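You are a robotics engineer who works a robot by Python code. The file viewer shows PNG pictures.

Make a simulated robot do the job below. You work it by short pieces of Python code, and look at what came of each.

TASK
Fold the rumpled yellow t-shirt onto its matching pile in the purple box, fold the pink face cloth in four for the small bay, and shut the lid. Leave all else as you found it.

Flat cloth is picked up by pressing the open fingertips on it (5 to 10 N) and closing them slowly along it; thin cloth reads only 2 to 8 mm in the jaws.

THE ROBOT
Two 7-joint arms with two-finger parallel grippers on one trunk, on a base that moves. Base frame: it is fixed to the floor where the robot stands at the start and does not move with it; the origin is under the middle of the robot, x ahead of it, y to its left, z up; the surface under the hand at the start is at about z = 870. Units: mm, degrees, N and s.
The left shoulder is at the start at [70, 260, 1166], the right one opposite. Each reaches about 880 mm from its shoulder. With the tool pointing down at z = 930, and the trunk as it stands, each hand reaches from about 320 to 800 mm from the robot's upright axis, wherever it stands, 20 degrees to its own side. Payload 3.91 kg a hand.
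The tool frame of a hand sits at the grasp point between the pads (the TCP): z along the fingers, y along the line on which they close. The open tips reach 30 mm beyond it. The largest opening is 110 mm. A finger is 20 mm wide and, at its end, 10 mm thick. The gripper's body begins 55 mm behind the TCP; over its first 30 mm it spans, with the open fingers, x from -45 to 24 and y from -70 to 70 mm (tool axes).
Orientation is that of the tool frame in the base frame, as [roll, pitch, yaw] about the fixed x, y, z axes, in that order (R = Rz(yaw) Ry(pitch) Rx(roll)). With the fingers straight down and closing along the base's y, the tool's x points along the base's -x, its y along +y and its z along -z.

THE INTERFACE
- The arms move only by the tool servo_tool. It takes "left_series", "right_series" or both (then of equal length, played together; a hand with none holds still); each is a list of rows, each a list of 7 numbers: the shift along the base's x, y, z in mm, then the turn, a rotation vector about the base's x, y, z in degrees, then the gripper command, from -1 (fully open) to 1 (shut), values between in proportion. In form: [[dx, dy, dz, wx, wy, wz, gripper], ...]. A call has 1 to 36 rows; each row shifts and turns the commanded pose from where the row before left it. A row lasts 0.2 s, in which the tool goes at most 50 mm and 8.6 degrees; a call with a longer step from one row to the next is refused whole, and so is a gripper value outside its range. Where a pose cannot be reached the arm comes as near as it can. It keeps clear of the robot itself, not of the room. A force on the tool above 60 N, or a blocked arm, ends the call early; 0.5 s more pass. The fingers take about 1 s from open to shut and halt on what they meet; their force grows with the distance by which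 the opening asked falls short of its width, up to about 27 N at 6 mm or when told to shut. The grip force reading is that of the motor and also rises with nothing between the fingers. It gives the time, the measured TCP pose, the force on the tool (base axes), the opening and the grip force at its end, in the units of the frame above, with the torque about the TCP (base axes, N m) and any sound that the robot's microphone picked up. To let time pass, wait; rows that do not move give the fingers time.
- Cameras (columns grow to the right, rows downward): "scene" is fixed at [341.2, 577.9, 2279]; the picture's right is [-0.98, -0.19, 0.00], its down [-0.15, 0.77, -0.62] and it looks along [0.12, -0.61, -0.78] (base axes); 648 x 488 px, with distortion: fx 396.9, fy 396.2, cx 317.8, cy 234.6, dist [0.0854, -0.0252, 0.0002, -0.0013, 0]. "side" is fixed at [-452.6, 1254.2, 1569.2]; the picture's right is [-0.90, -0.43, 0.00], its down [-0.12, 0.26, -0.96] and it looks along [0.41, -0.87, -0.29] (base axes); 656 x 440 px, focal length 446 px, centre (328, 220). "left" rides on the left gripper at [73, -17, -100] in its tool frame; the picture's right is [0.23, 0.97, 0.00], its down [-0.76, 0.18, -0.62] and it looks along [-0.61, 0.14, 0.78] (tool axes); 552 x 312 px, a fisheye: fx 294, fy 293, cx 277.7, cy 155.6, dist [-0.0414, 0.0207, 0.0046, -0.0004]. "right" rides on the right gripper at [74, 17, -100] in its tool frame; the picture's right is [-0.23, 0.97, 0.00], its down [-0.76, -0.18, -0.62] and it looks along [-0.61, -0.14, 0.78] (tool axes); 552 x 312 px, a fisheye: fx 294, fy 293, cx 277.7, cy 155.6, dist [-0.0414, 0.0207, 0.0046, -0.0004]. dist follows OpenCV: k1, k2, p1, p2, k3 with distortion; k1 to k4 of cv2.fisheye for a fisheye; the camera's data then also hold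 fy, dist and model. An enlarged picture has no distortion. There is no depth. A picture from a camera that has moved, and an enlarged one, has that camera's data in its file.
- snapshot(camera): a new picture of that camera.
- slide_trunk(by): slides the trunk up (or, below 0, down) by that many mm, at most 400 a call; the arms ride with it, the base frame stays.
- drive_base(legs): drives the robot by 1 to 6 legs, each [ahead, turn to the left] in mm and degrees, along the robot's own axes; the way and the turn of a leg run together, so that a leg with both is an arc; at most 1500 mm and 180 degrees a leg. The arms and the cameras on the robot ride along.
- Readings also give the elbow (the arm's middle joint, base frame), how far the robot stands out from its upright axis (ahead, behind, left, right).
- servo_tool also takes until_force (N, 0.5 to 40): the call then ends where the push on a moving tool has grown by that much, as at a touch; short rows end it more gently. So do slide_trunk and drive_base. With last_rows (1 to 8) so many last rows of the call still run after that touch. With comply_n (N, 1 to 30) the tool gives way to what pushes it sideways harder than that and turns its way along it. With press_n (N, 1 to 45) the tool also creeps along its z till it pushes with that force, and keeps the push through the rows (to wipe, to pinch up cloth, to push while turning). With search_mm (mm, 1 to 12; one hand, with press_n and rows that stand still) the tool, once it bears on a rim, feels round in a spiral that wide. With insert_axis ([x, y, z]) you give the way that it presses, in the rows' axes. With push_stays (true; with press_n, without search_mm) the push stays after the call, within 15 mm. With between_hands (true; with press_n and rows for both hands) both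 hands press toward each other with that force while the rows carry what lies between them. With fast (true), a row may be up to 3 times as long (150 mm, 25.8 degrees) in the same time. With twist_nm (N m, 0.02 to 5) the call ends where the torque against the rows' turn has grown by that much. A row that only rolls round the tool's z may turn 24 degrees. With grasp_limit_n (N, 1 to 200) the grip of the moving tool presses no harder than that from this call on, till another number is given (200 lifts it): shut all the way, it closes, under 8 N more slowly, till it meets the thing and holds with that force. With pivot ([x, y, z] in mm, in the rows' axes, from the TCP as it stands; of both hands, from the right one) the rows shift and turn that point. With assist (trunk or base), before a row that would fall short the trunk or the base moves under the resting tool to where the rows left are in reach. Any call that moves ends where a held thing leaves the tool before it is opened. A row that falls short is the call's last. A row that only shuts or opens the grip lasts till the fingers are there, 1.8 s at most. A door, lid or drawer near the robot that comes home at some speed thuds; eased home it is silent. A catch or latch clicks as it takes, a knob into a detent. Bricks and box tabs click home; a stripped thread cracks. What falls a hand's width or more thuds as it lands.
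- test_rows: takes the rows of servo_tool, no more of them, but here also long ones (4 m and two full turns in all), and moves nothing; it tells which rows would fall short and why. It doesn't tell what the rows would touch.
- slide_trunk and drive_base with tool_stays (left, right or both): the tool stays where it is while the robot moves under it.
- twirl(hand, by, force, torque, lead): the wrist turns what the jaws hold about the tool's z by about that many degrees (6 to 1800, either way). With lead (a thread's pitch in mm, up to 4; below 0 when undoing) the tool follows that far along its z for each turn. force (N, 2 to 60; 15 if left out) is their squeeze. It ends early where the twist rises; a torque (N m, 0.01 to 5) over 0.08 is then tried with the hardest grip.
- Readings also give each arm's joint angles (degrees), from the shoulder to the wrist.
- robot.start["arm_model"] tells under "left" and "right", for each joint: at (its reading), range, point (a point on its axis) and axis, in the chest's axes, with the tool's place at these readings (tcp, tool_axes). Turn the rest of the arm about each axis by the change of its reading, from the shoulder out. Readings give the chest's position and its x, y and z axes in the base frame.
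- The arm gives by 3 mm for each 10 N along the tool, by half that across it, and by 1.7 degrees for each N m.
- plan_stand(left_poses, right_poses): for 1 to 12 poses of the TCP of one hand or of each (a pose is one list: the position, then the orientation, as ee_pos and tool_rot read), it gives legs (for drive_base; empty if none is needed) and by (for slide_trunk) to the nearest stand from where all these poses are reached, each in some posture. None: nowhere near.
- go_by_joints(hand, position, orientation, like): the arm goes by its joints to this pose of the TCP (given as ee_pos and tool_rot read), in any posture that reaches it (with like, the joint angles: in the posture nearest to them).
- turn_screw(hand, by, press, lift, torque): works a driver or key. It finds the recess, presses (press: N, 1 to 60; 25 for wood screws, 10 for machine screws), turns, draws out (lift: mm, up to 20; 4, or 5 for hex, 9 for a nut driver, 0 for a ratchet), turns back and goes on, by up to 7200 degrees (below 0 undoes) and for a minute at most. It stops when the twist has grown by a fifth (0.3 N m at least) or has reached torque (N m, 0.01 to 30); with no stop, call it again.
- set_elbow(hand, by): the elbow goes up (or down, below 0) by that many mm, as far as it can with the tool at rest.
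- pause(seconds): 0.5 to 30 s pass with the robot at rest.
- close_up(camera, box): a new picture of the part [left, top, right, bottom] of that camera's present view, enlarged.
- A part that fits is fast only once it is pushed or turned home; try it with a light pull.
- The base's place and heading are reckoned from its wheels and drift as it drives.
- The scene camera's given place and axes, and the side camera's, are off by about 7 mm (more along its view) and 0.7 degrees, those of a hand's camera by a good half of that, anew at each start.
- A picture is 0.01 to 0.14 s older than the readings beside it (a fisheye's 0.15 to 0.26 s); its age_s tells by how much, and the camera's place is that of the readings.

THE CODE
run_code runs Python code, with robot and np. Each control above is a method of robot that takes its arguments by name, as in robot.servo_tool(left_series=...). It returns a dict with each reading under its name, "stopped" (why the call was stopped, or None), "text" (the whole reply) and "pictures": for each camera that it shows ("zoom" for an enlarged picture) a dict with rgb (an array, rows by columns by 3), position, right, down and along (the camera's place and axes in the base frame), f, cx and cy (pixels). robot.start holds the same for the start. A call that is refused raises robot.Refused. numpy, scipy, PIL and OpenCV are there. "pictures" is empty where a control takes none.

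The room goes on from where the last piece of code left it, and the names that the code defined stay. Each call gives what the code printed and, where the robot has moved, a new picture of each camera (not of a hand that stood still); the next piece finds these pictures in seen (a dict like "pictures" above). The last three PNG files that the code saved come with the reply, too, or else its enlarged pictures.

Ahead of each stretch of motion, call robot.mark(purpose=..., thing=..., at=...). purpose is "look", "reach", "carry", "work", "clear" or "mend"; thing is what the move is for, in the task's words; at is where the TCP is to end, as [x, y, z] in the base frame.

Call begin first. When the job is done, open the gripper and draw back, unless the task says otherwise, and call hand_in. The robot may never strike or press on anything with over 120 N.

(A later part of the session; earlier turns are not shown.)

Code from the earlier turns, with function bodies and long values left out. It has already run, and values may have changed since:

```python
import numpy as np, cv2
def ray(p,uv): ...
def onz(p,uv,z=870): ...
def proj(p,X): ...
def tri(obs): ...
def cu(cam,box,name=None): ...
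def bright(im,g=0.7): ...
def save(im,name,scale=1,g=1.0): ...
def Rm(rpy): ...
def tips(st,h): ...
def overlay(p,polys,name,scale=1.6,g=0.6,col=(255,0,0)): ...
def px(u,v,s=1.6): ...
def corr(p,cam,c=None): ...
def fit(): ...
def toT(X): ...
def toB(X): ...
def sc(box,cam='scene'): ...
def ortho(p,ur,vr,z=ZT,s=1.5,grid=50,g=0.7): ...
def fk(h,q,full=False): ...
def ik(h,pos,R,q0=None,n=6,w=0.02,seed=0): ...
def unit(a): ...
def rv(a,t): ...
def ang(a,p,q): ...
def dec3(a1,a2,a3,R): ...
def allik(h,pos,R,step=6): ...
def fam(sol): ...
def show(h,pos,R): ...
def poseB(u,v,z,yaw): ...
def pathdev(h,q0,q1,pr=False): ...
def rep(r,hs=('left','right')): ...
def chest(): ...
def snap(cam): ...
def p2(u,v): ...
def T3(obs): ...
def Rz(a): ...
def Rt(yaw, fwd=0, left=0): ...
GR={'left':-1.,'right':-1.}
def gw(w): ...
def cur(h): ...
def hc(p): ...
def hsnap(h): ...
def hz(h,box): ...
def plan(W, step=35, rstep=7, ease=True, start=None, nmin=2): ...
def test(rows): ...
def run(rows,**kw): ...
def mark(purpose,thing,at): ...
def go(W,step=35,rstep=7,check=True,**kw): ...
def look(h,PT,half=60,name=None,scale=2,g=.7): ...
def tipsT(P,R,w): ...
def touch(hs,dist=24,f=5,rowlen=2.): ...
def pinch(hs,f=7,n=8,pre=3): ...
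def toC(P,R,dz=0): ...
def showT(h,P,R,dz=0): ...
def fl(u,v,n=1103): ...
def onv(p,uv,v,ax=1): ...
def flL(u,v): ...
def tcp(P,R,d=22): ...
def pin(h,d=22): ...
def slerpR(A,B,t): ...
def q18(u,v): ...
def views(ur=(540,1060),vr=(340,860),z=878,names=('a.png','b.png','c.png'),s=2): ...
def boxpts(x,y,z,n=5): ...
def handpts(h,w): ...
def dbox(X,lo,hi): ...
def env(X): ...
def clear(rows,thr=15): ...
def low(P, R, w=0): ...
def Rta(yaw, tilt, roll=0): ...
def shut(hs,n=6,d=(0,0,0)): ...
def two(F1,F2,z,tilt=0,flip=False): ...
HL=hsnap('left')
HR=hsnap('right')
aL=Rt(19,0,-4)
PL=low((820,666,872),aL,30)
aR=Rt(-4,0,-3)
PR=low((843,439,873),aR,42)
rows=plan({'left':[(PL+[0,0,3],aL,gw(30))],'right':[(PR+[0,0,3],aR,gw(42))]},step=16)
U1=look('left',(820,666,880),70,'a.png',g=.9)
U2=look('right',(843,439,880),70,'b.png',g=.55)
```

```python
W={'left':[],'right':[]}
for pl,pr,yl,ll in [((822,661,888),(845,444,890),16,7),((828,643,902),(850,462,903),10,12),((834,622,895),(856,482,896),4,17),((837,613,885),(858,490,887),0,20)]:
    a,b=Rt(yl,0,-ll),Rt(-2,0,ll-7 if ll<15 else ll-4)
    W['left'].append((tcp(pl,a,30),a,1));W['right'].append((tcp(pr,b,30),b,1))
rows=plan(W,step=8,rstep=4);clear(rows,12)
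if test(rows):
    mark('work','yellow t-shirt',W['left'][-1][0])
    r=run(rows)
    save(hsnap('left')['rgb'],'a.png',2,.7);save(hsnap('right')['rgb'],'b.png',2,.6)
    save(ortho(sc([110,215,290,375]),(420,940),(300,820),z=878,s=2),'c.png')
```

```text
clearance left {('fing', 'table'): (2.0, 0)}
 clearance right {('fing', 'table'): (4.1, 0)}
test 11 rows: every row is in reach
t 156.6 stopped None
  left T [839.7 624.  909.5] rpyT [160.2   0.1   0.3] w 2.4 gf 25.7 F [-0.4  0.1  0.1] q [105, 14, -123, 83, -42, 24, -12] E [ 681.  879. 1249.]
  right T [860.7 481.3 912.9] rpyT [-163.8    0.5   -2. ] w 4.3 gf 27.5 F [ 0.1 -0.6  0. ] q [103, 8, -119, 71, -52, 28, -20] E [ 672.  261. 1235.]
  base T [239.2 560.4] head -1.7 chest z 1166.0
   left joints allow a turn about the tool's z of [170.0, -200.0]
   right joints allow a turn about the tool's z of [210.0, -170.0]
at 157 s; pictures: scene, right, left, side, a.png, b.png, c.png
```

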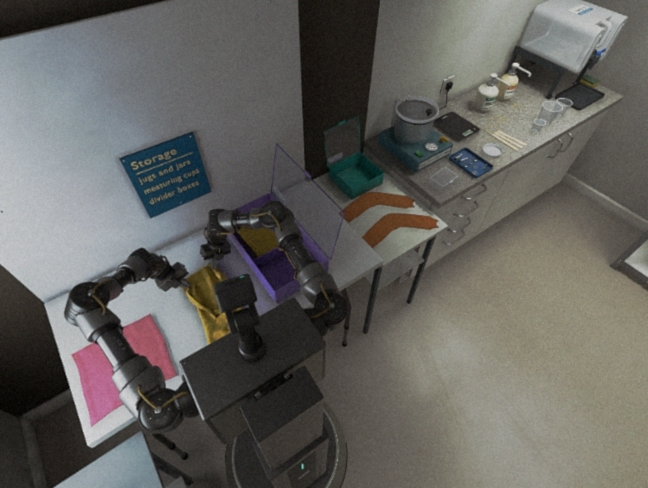

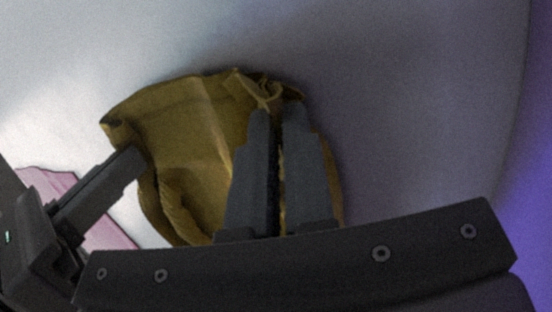

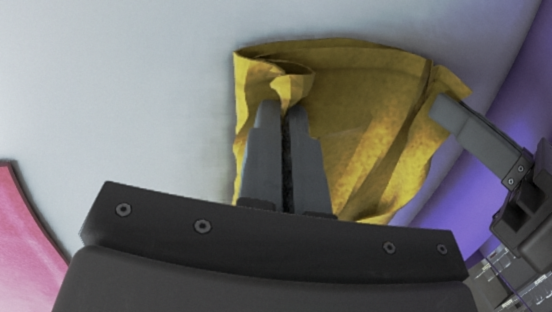

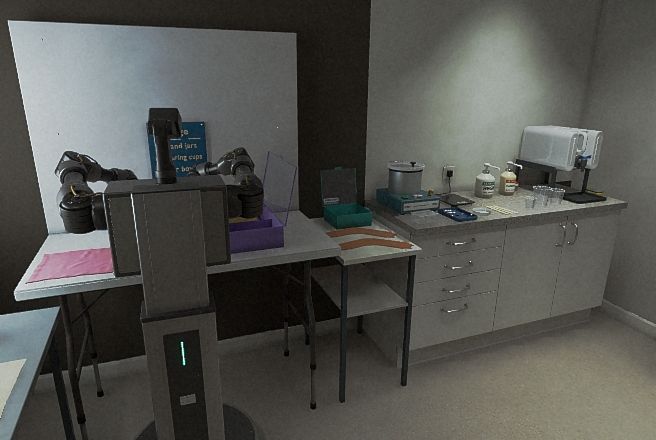

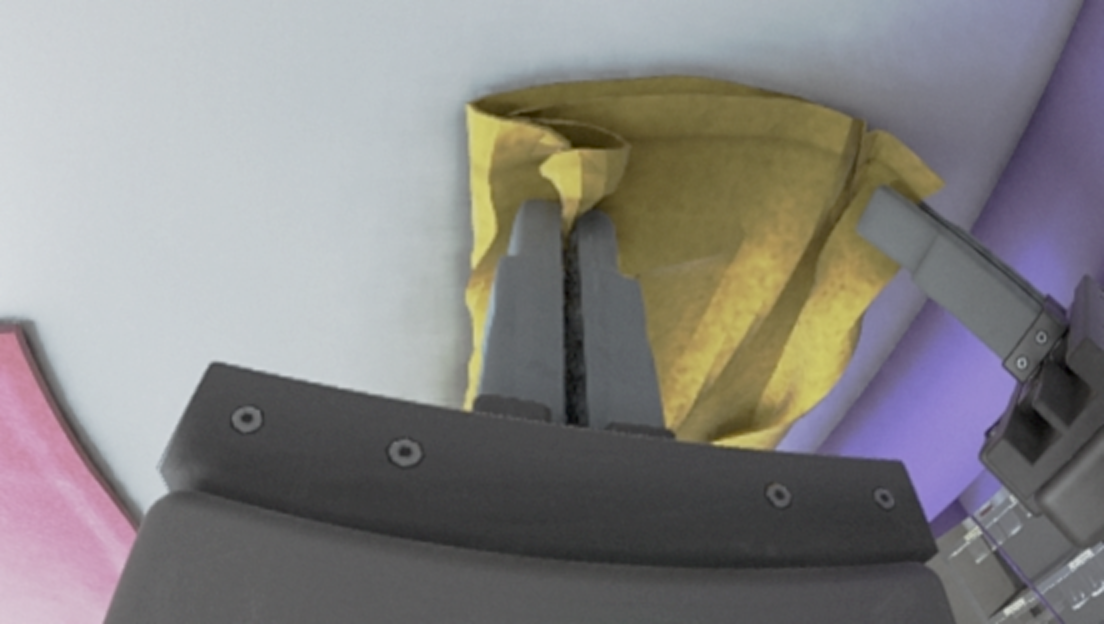

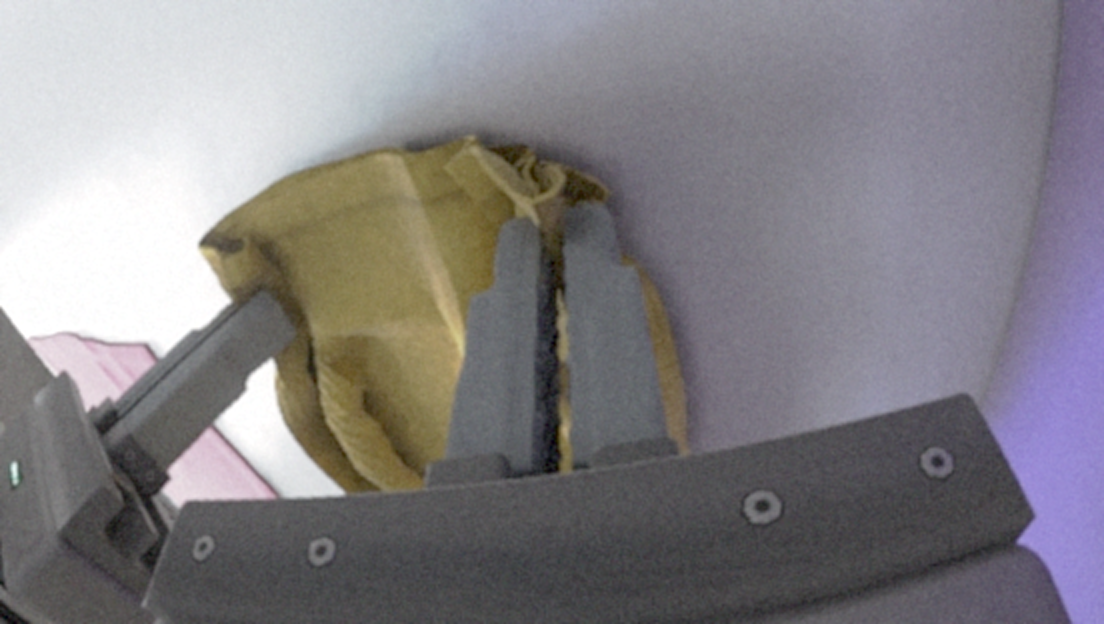

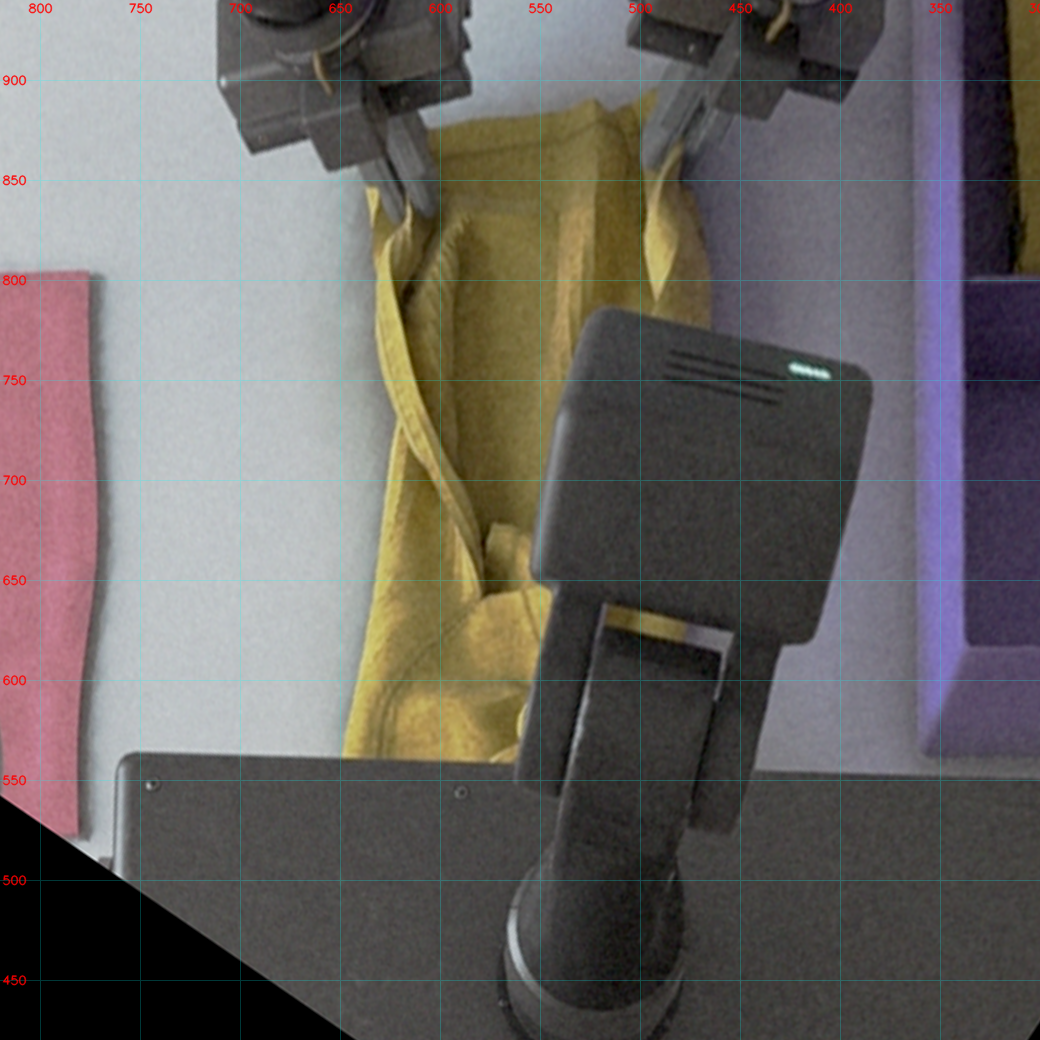

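```python
Wr=[]
for p,lr,w in [((858,492,883),17,16),((858,505,879),20,20),((858,528,879),22,20),((858,534,884),22,20),((862,505,950),18,40)]:
    b=Rt(-2,0,lr);Wr.append((low(p,b,w),b,gw(w)))
Wl=[]
for p,lr,w in [((837,612,881),-20,14),((837,598,878),-20,20),((835,566,878),-20,20),((835,558,884),-20,20),((845,600,950),-18,40)]:
    b=Rt(0,0,lr);Wl.append((low(p,b,w),b,gw(w)))
g0=dict(GR)
ra=plan({'right':Wr[:4]},step=8,rstep=4)
GR['right']=gw(20)
rb=plan({'right':[Wr[4],((850,450,1030),Rt(-60,5,8),gw(60))]},step=22,start={'right':Wr[3][:2]});clear(rb)
rc=plan({'left':Wl[:4]},step=8,rstep=4);GR['left']=gw(20)
rd=plan({'left':[Wl[4],((830,660,1030),Rt(60,5,-8),gw(60))]},step=22,start={'left':Wl[3][:2]});GR.update(g0)
def seq(parts):
    # parts: (hand, first row, rows)
    n=max(s+len(v) for h,s,v in parts);out={}
    for h in set(p[0] for p in parts):
        A=np.zeros((n,7));A[:,6]=GR[h]
        for hh,s,v in sorted([p for p in parts if p[0]==h],key=lambda p:p[1]):
            A[s:s+len(v)]=v;A[s+len(v):,6]=v[-1,6]
        out[h]=A
    return out
na=len(ra['right'])
rows=seq([('right',0,ra['right']),('right',na,rb['right']),('left',na+3,rc['left']),('left',na+3+len(rc['left']),rd['left'])])
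if test(rows):
    mark('work','yellow t-shirt',Wl[2][0])
    r=run(rows)
    V=views(ur=(420,940),vr=(300,820))
```

```text
clearance right {}
test 35 rows: every row is in reach
t 164.1 stopped None
  left T [ 832.4  659.5 1029.5] rpyT [171.7   4.7  59.5] w 59.3 gf 0.1 F [-0.1  0.1 -0.2] q [117, 15, -114, 87, -65, 24, 45] E [ 654.  883. 1323.]
  right T [ 852.7  449.4 1030. ] rpyT [-171.7    4.5  -59.3] w 58.8 gf 0.1 F [ 0.4  0.4 -0.1] q [114, 11, -111, 75, -70, 26, 35] E [ 649.  249. 1307.]
  base T [239.2 560.4] head -1.7 chest z 1165.7
   left joints allow a turn about the tool's z of [230.0, -130.0]
   right joints allow a turn about the tool's z of [140.0, -230.0]
at 164 s; pictures: scene, right, left, side, a.png, b.png, c.png
```

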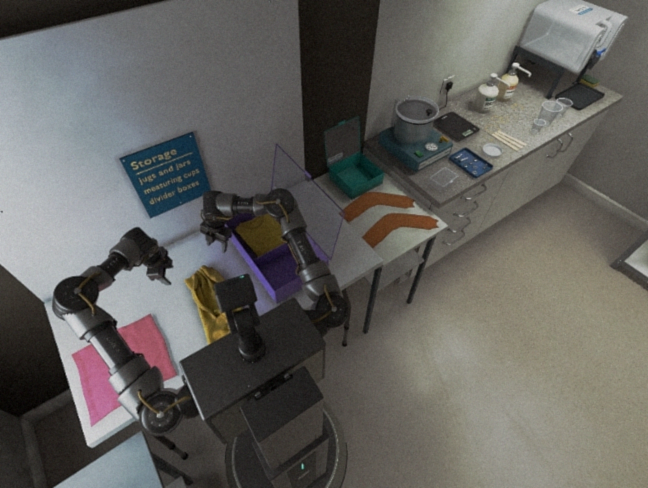

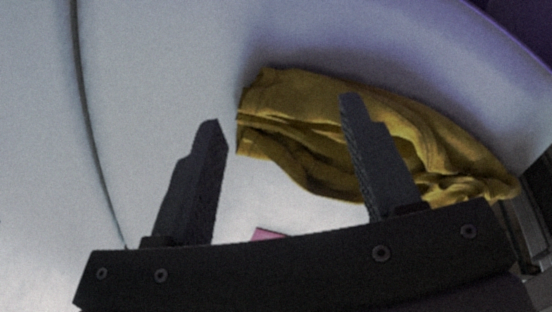

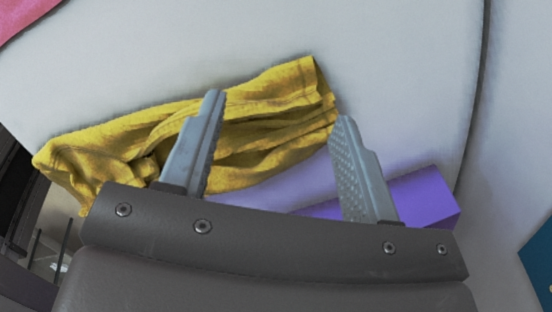

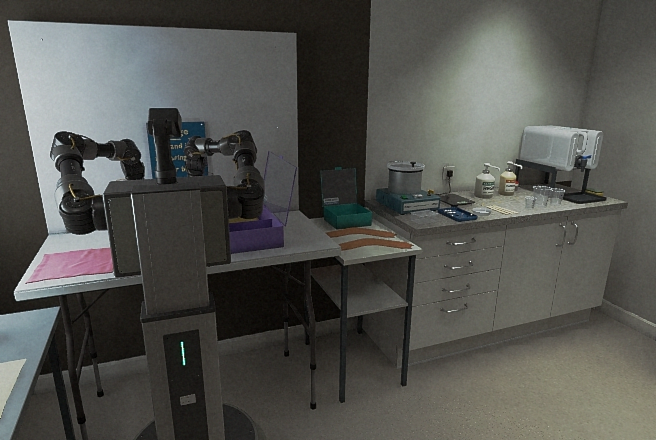

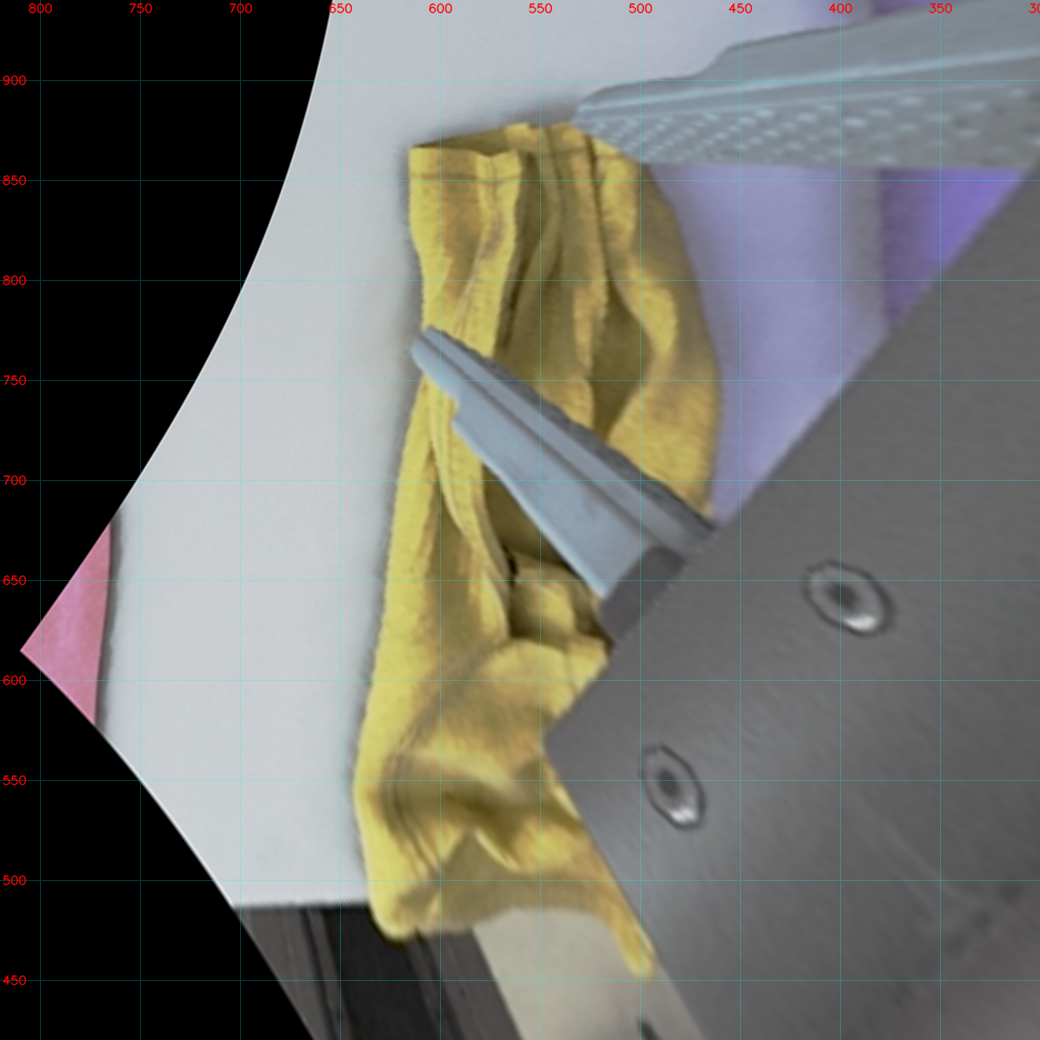

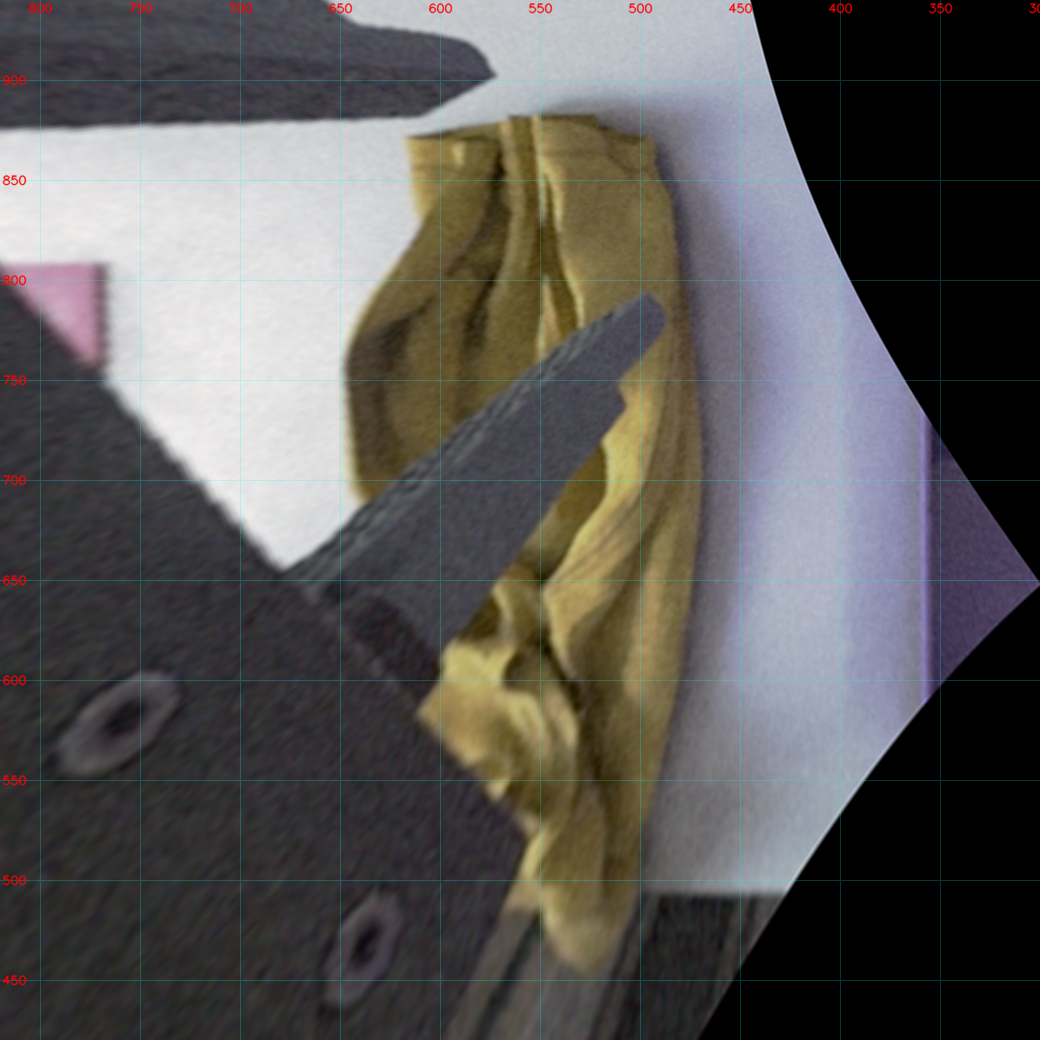

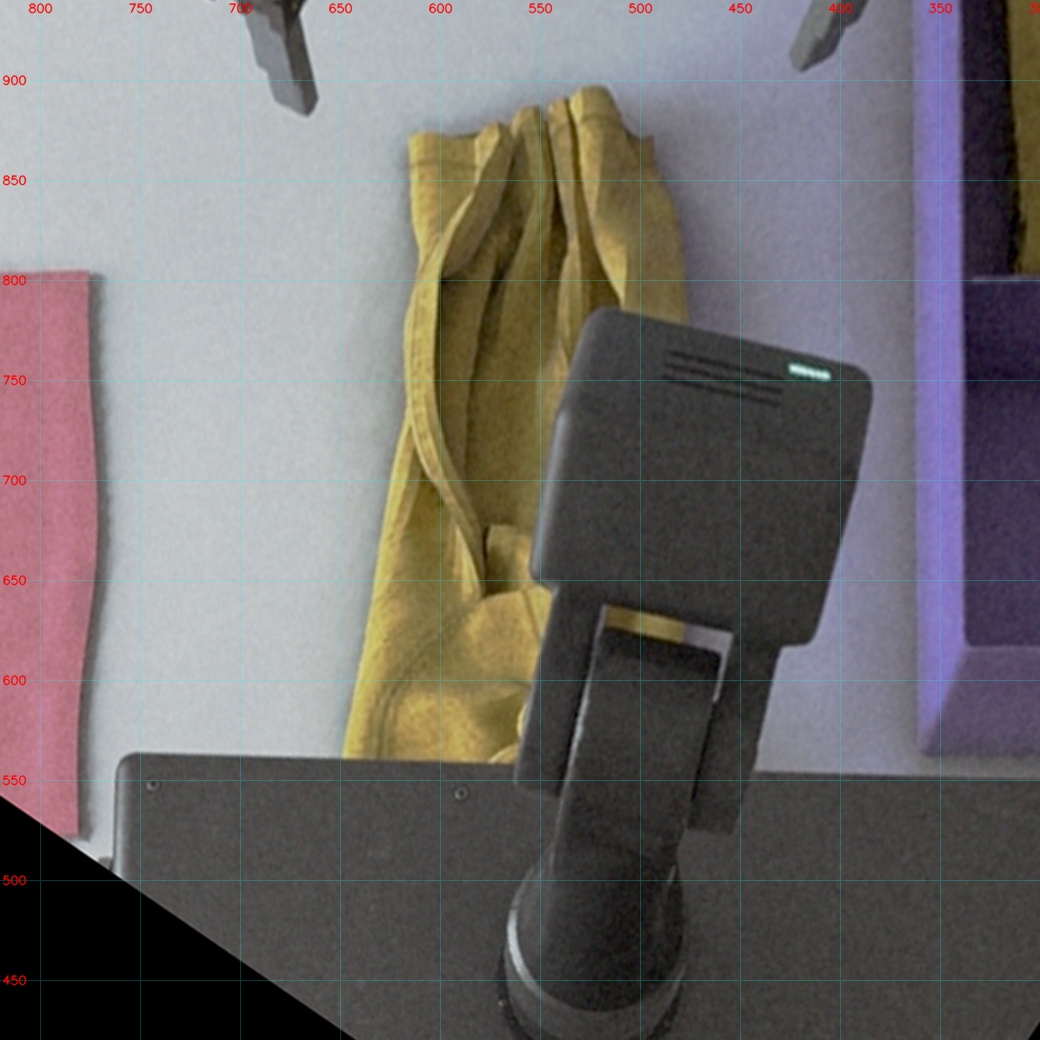

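```python
X1=hz('left',[205,40,350,200]);save(X1['rgb'],'a.png',2,.9)
X2=hz('right',[225,50,370,200]);save(X2['rgb'],'b.png',2,.5)
X3=hz('left',[25,90,215,220]);save(X3['rgb'],'c.png',2,.9)
```

```text
at 164 s; pictures: a.png, b.png, c.png
```

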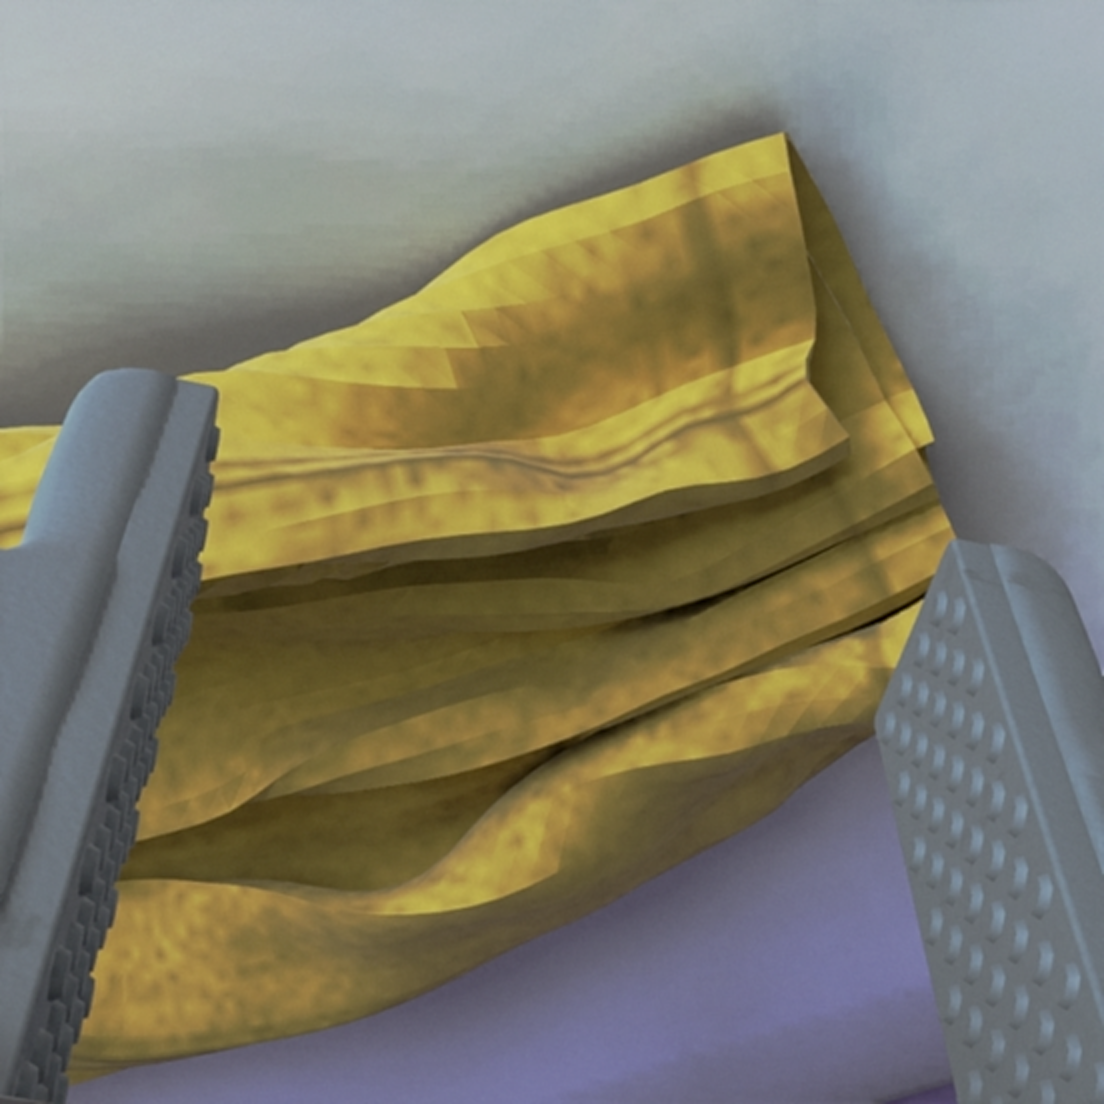

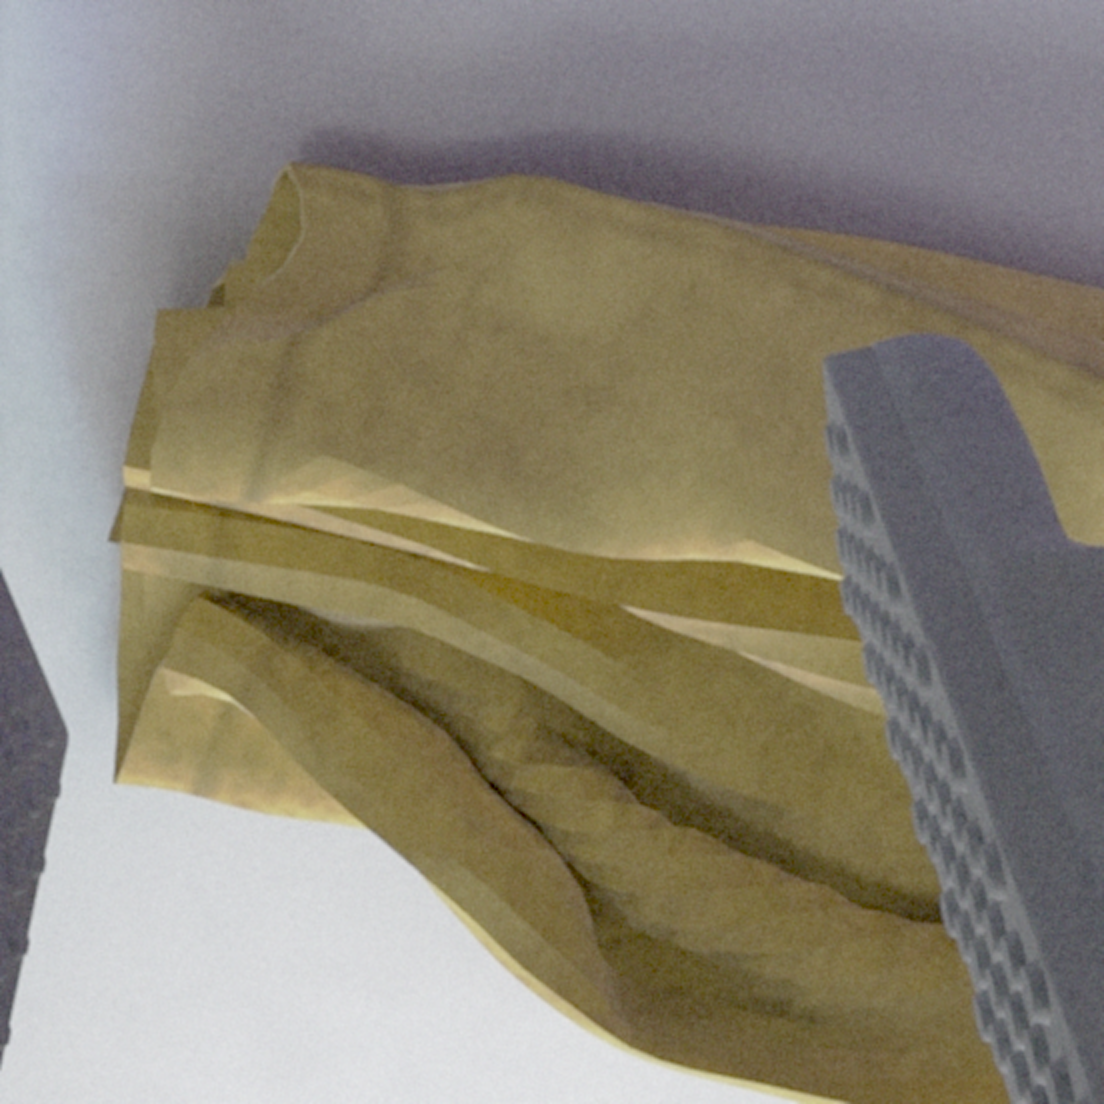

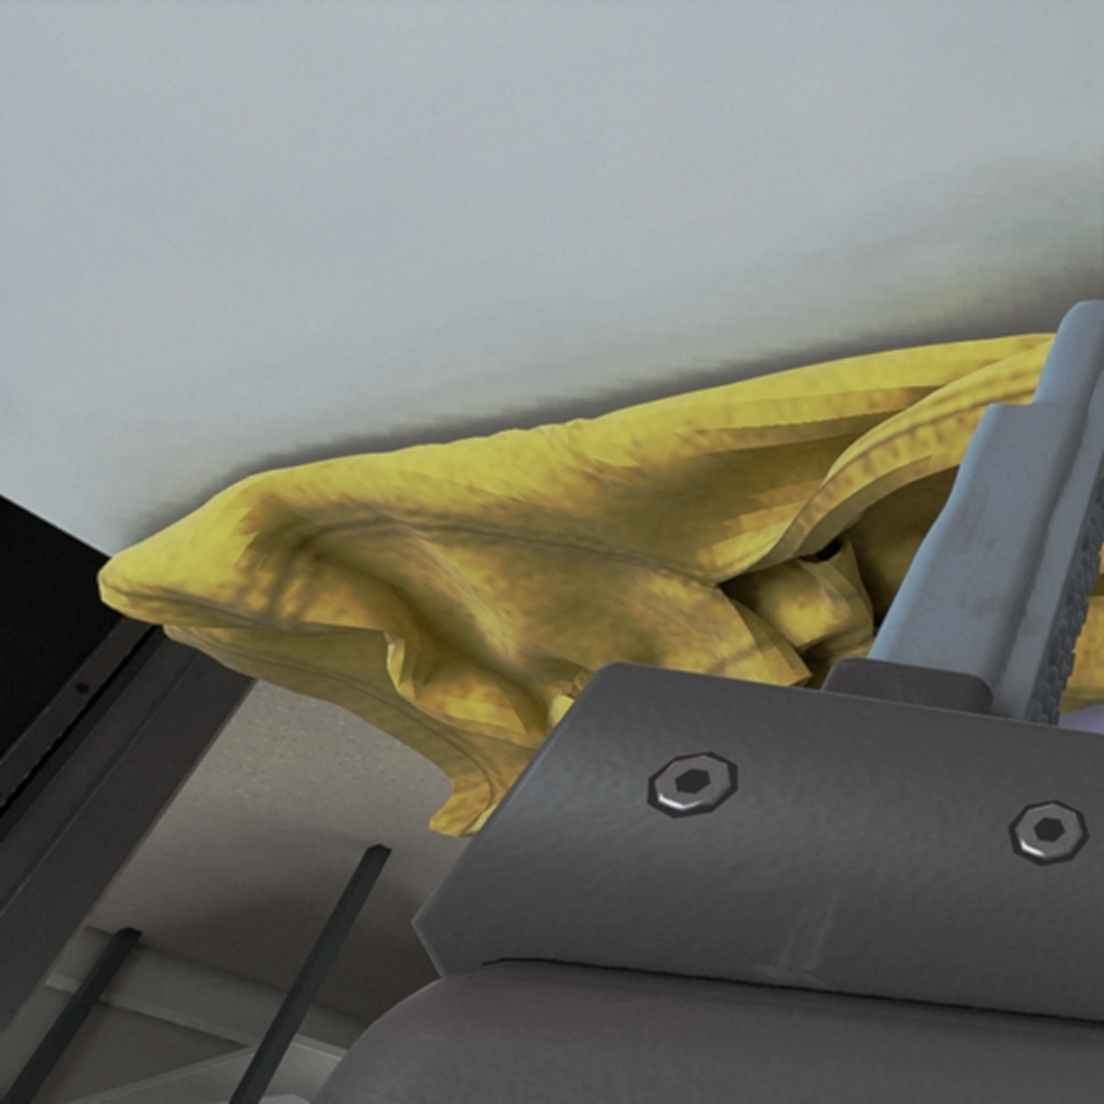

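```python
X4=hz('right',[365,80,530,215]);save(X4['rgb'],'a.png',2,.5)
X5=sc([170,255,245,345]);save(X5['rgb'],'b.png',1.8,.7)
```

```text
at 164 s; pictures: a.png, b.png
```

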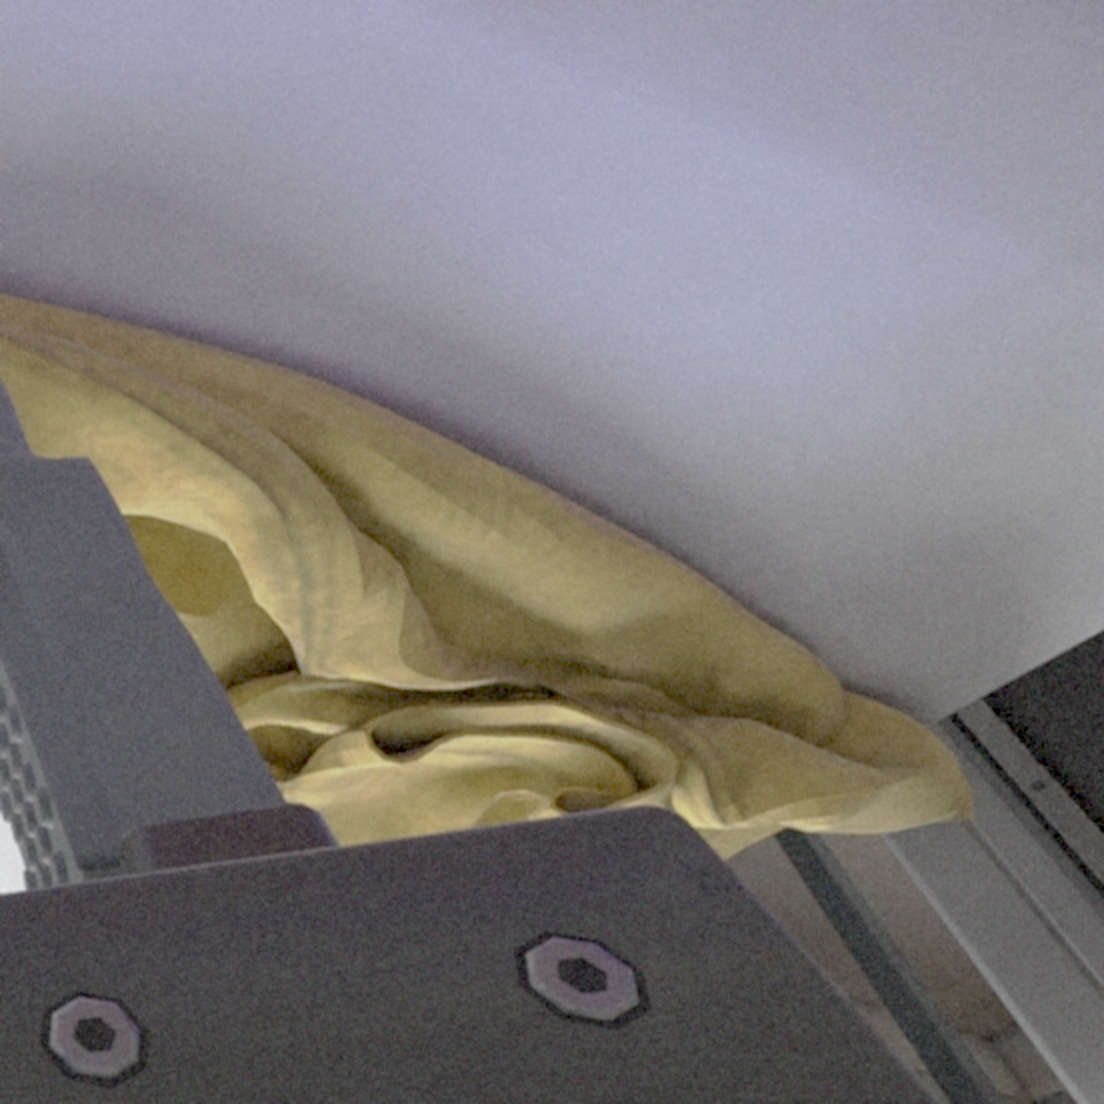

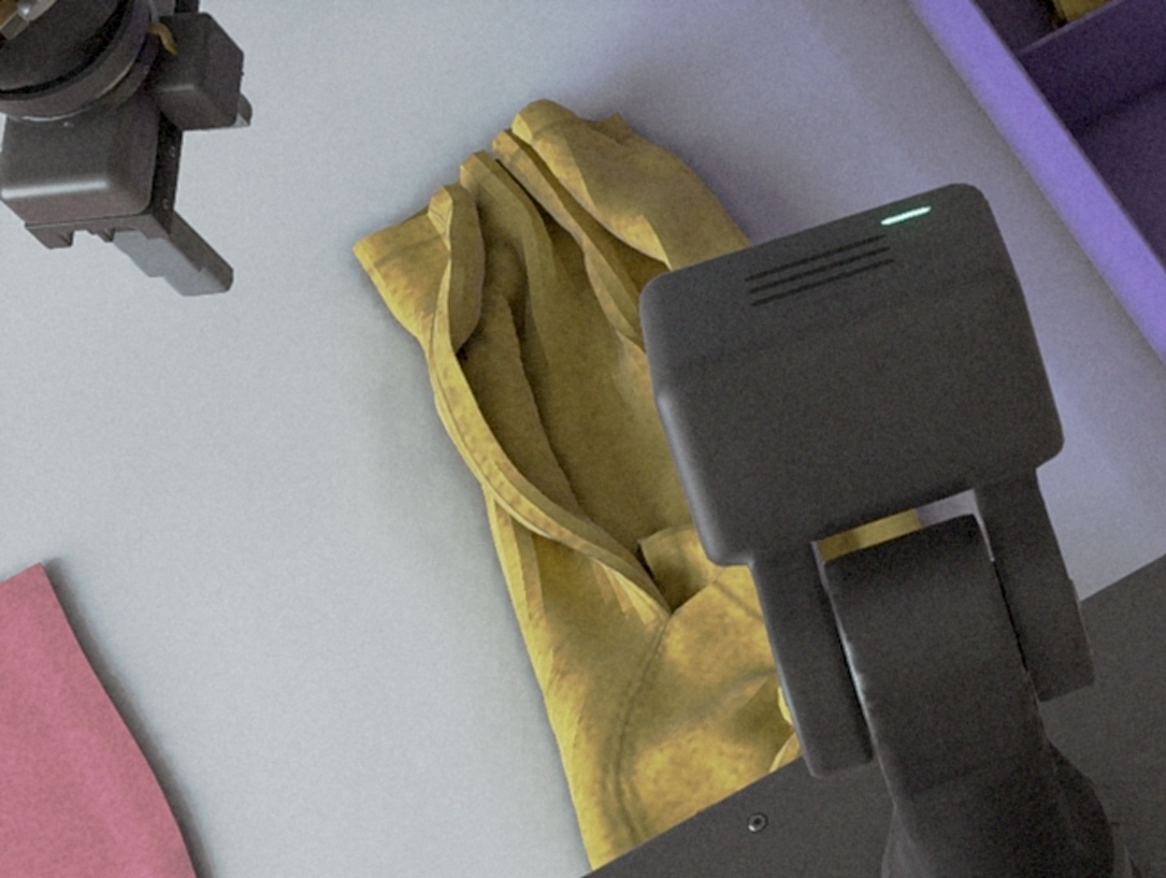

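```python
import inspect
views((420,940),(400,720),885)
```

```text
at 164 s; pictures: a.png, b.png, c.png
```

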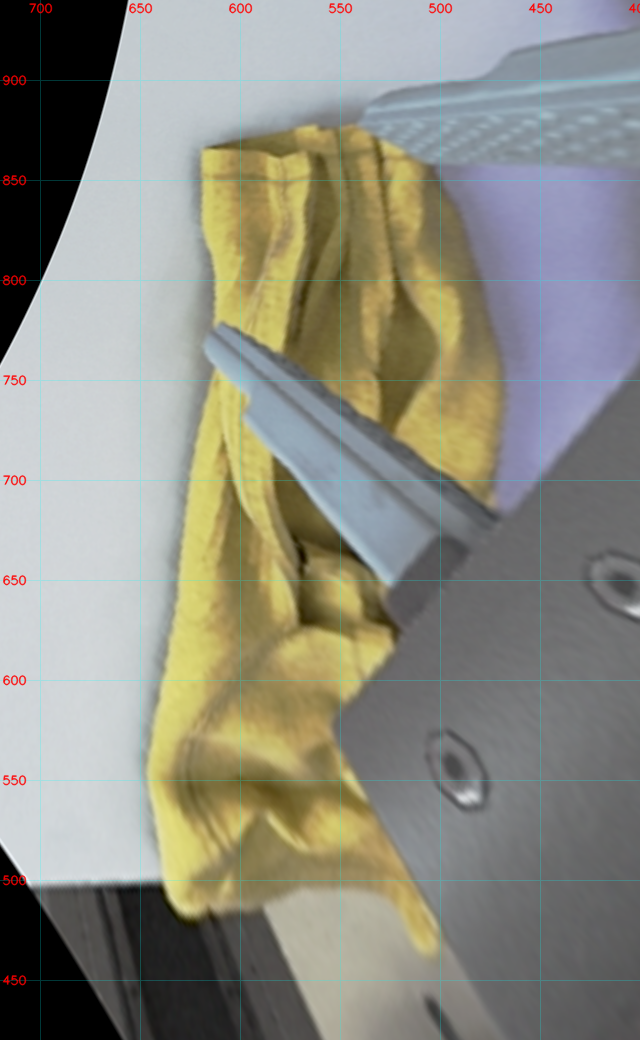

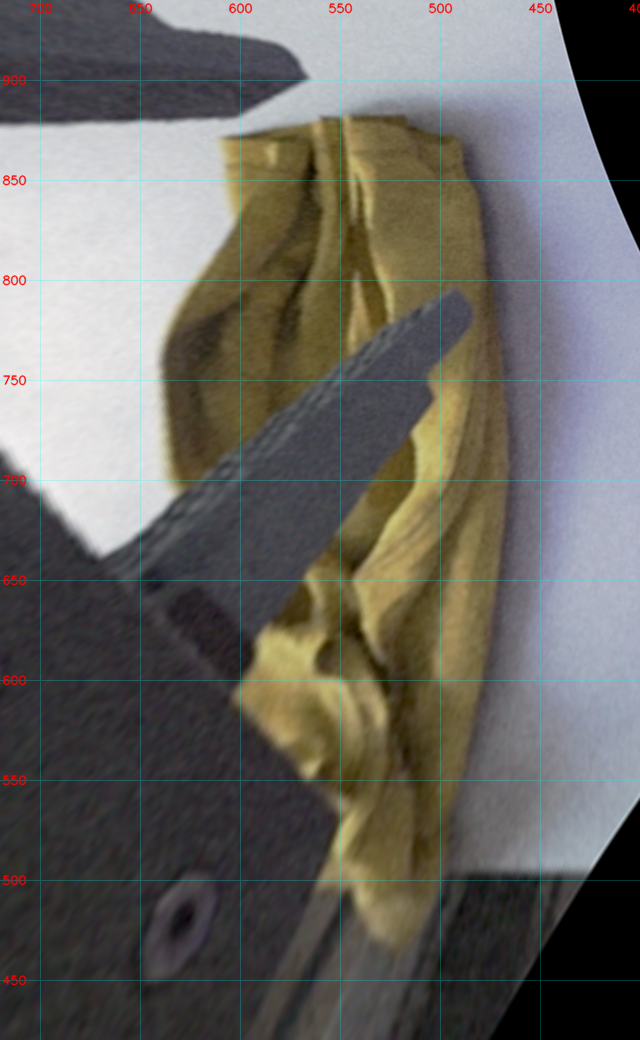

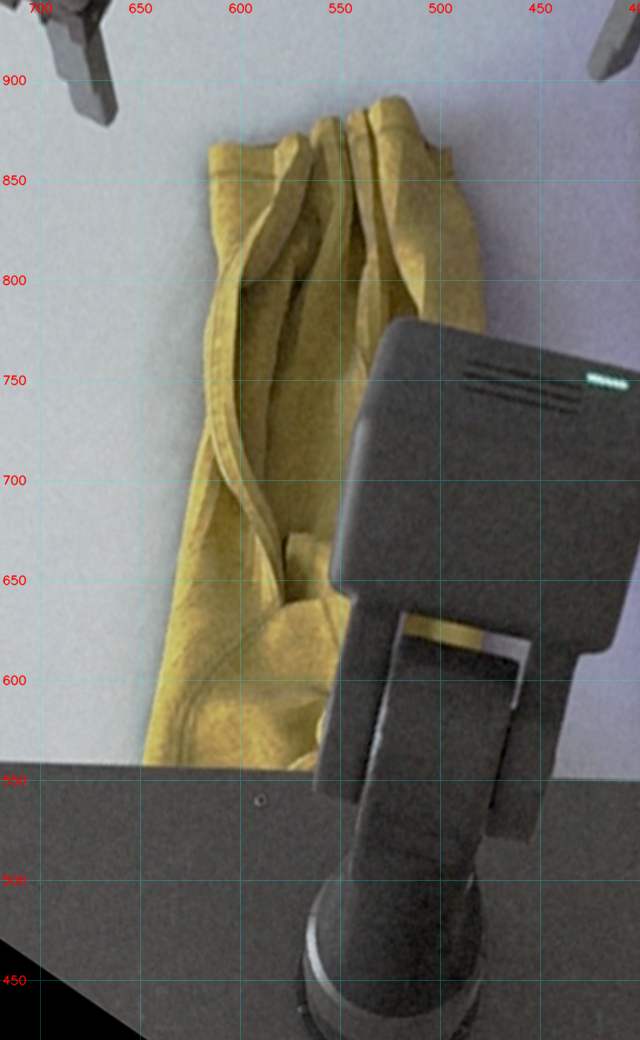

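```python
L=hsnap('left');Rr=hsnap('right')
save(L['rgb'],'a.png',2,.7);save(Rr['rgb'],'b.png',2,.7)
S=sc([60,150,380,400]);save(S['rgb'],'c.png',1.6,.7)
print(cur('left'),cur('right'))
```

```text
(array([ 829.9,  659.5, 1029.5]), array([[ 0.5,  0.9,  0.1],
       [ 0.9, -0.5, -0.1],
       [-0.1,  0.1, -1. ]])) (array([ 850.2,  449.4, 1030. ]), array([[ 0.5, -0.9,  0.1],
       [-0.9, -0.5,  0.1],
       [-0.1, -0.1, -1. ]]))
at 164 s; pictures: a.png, b.png, c.png
```

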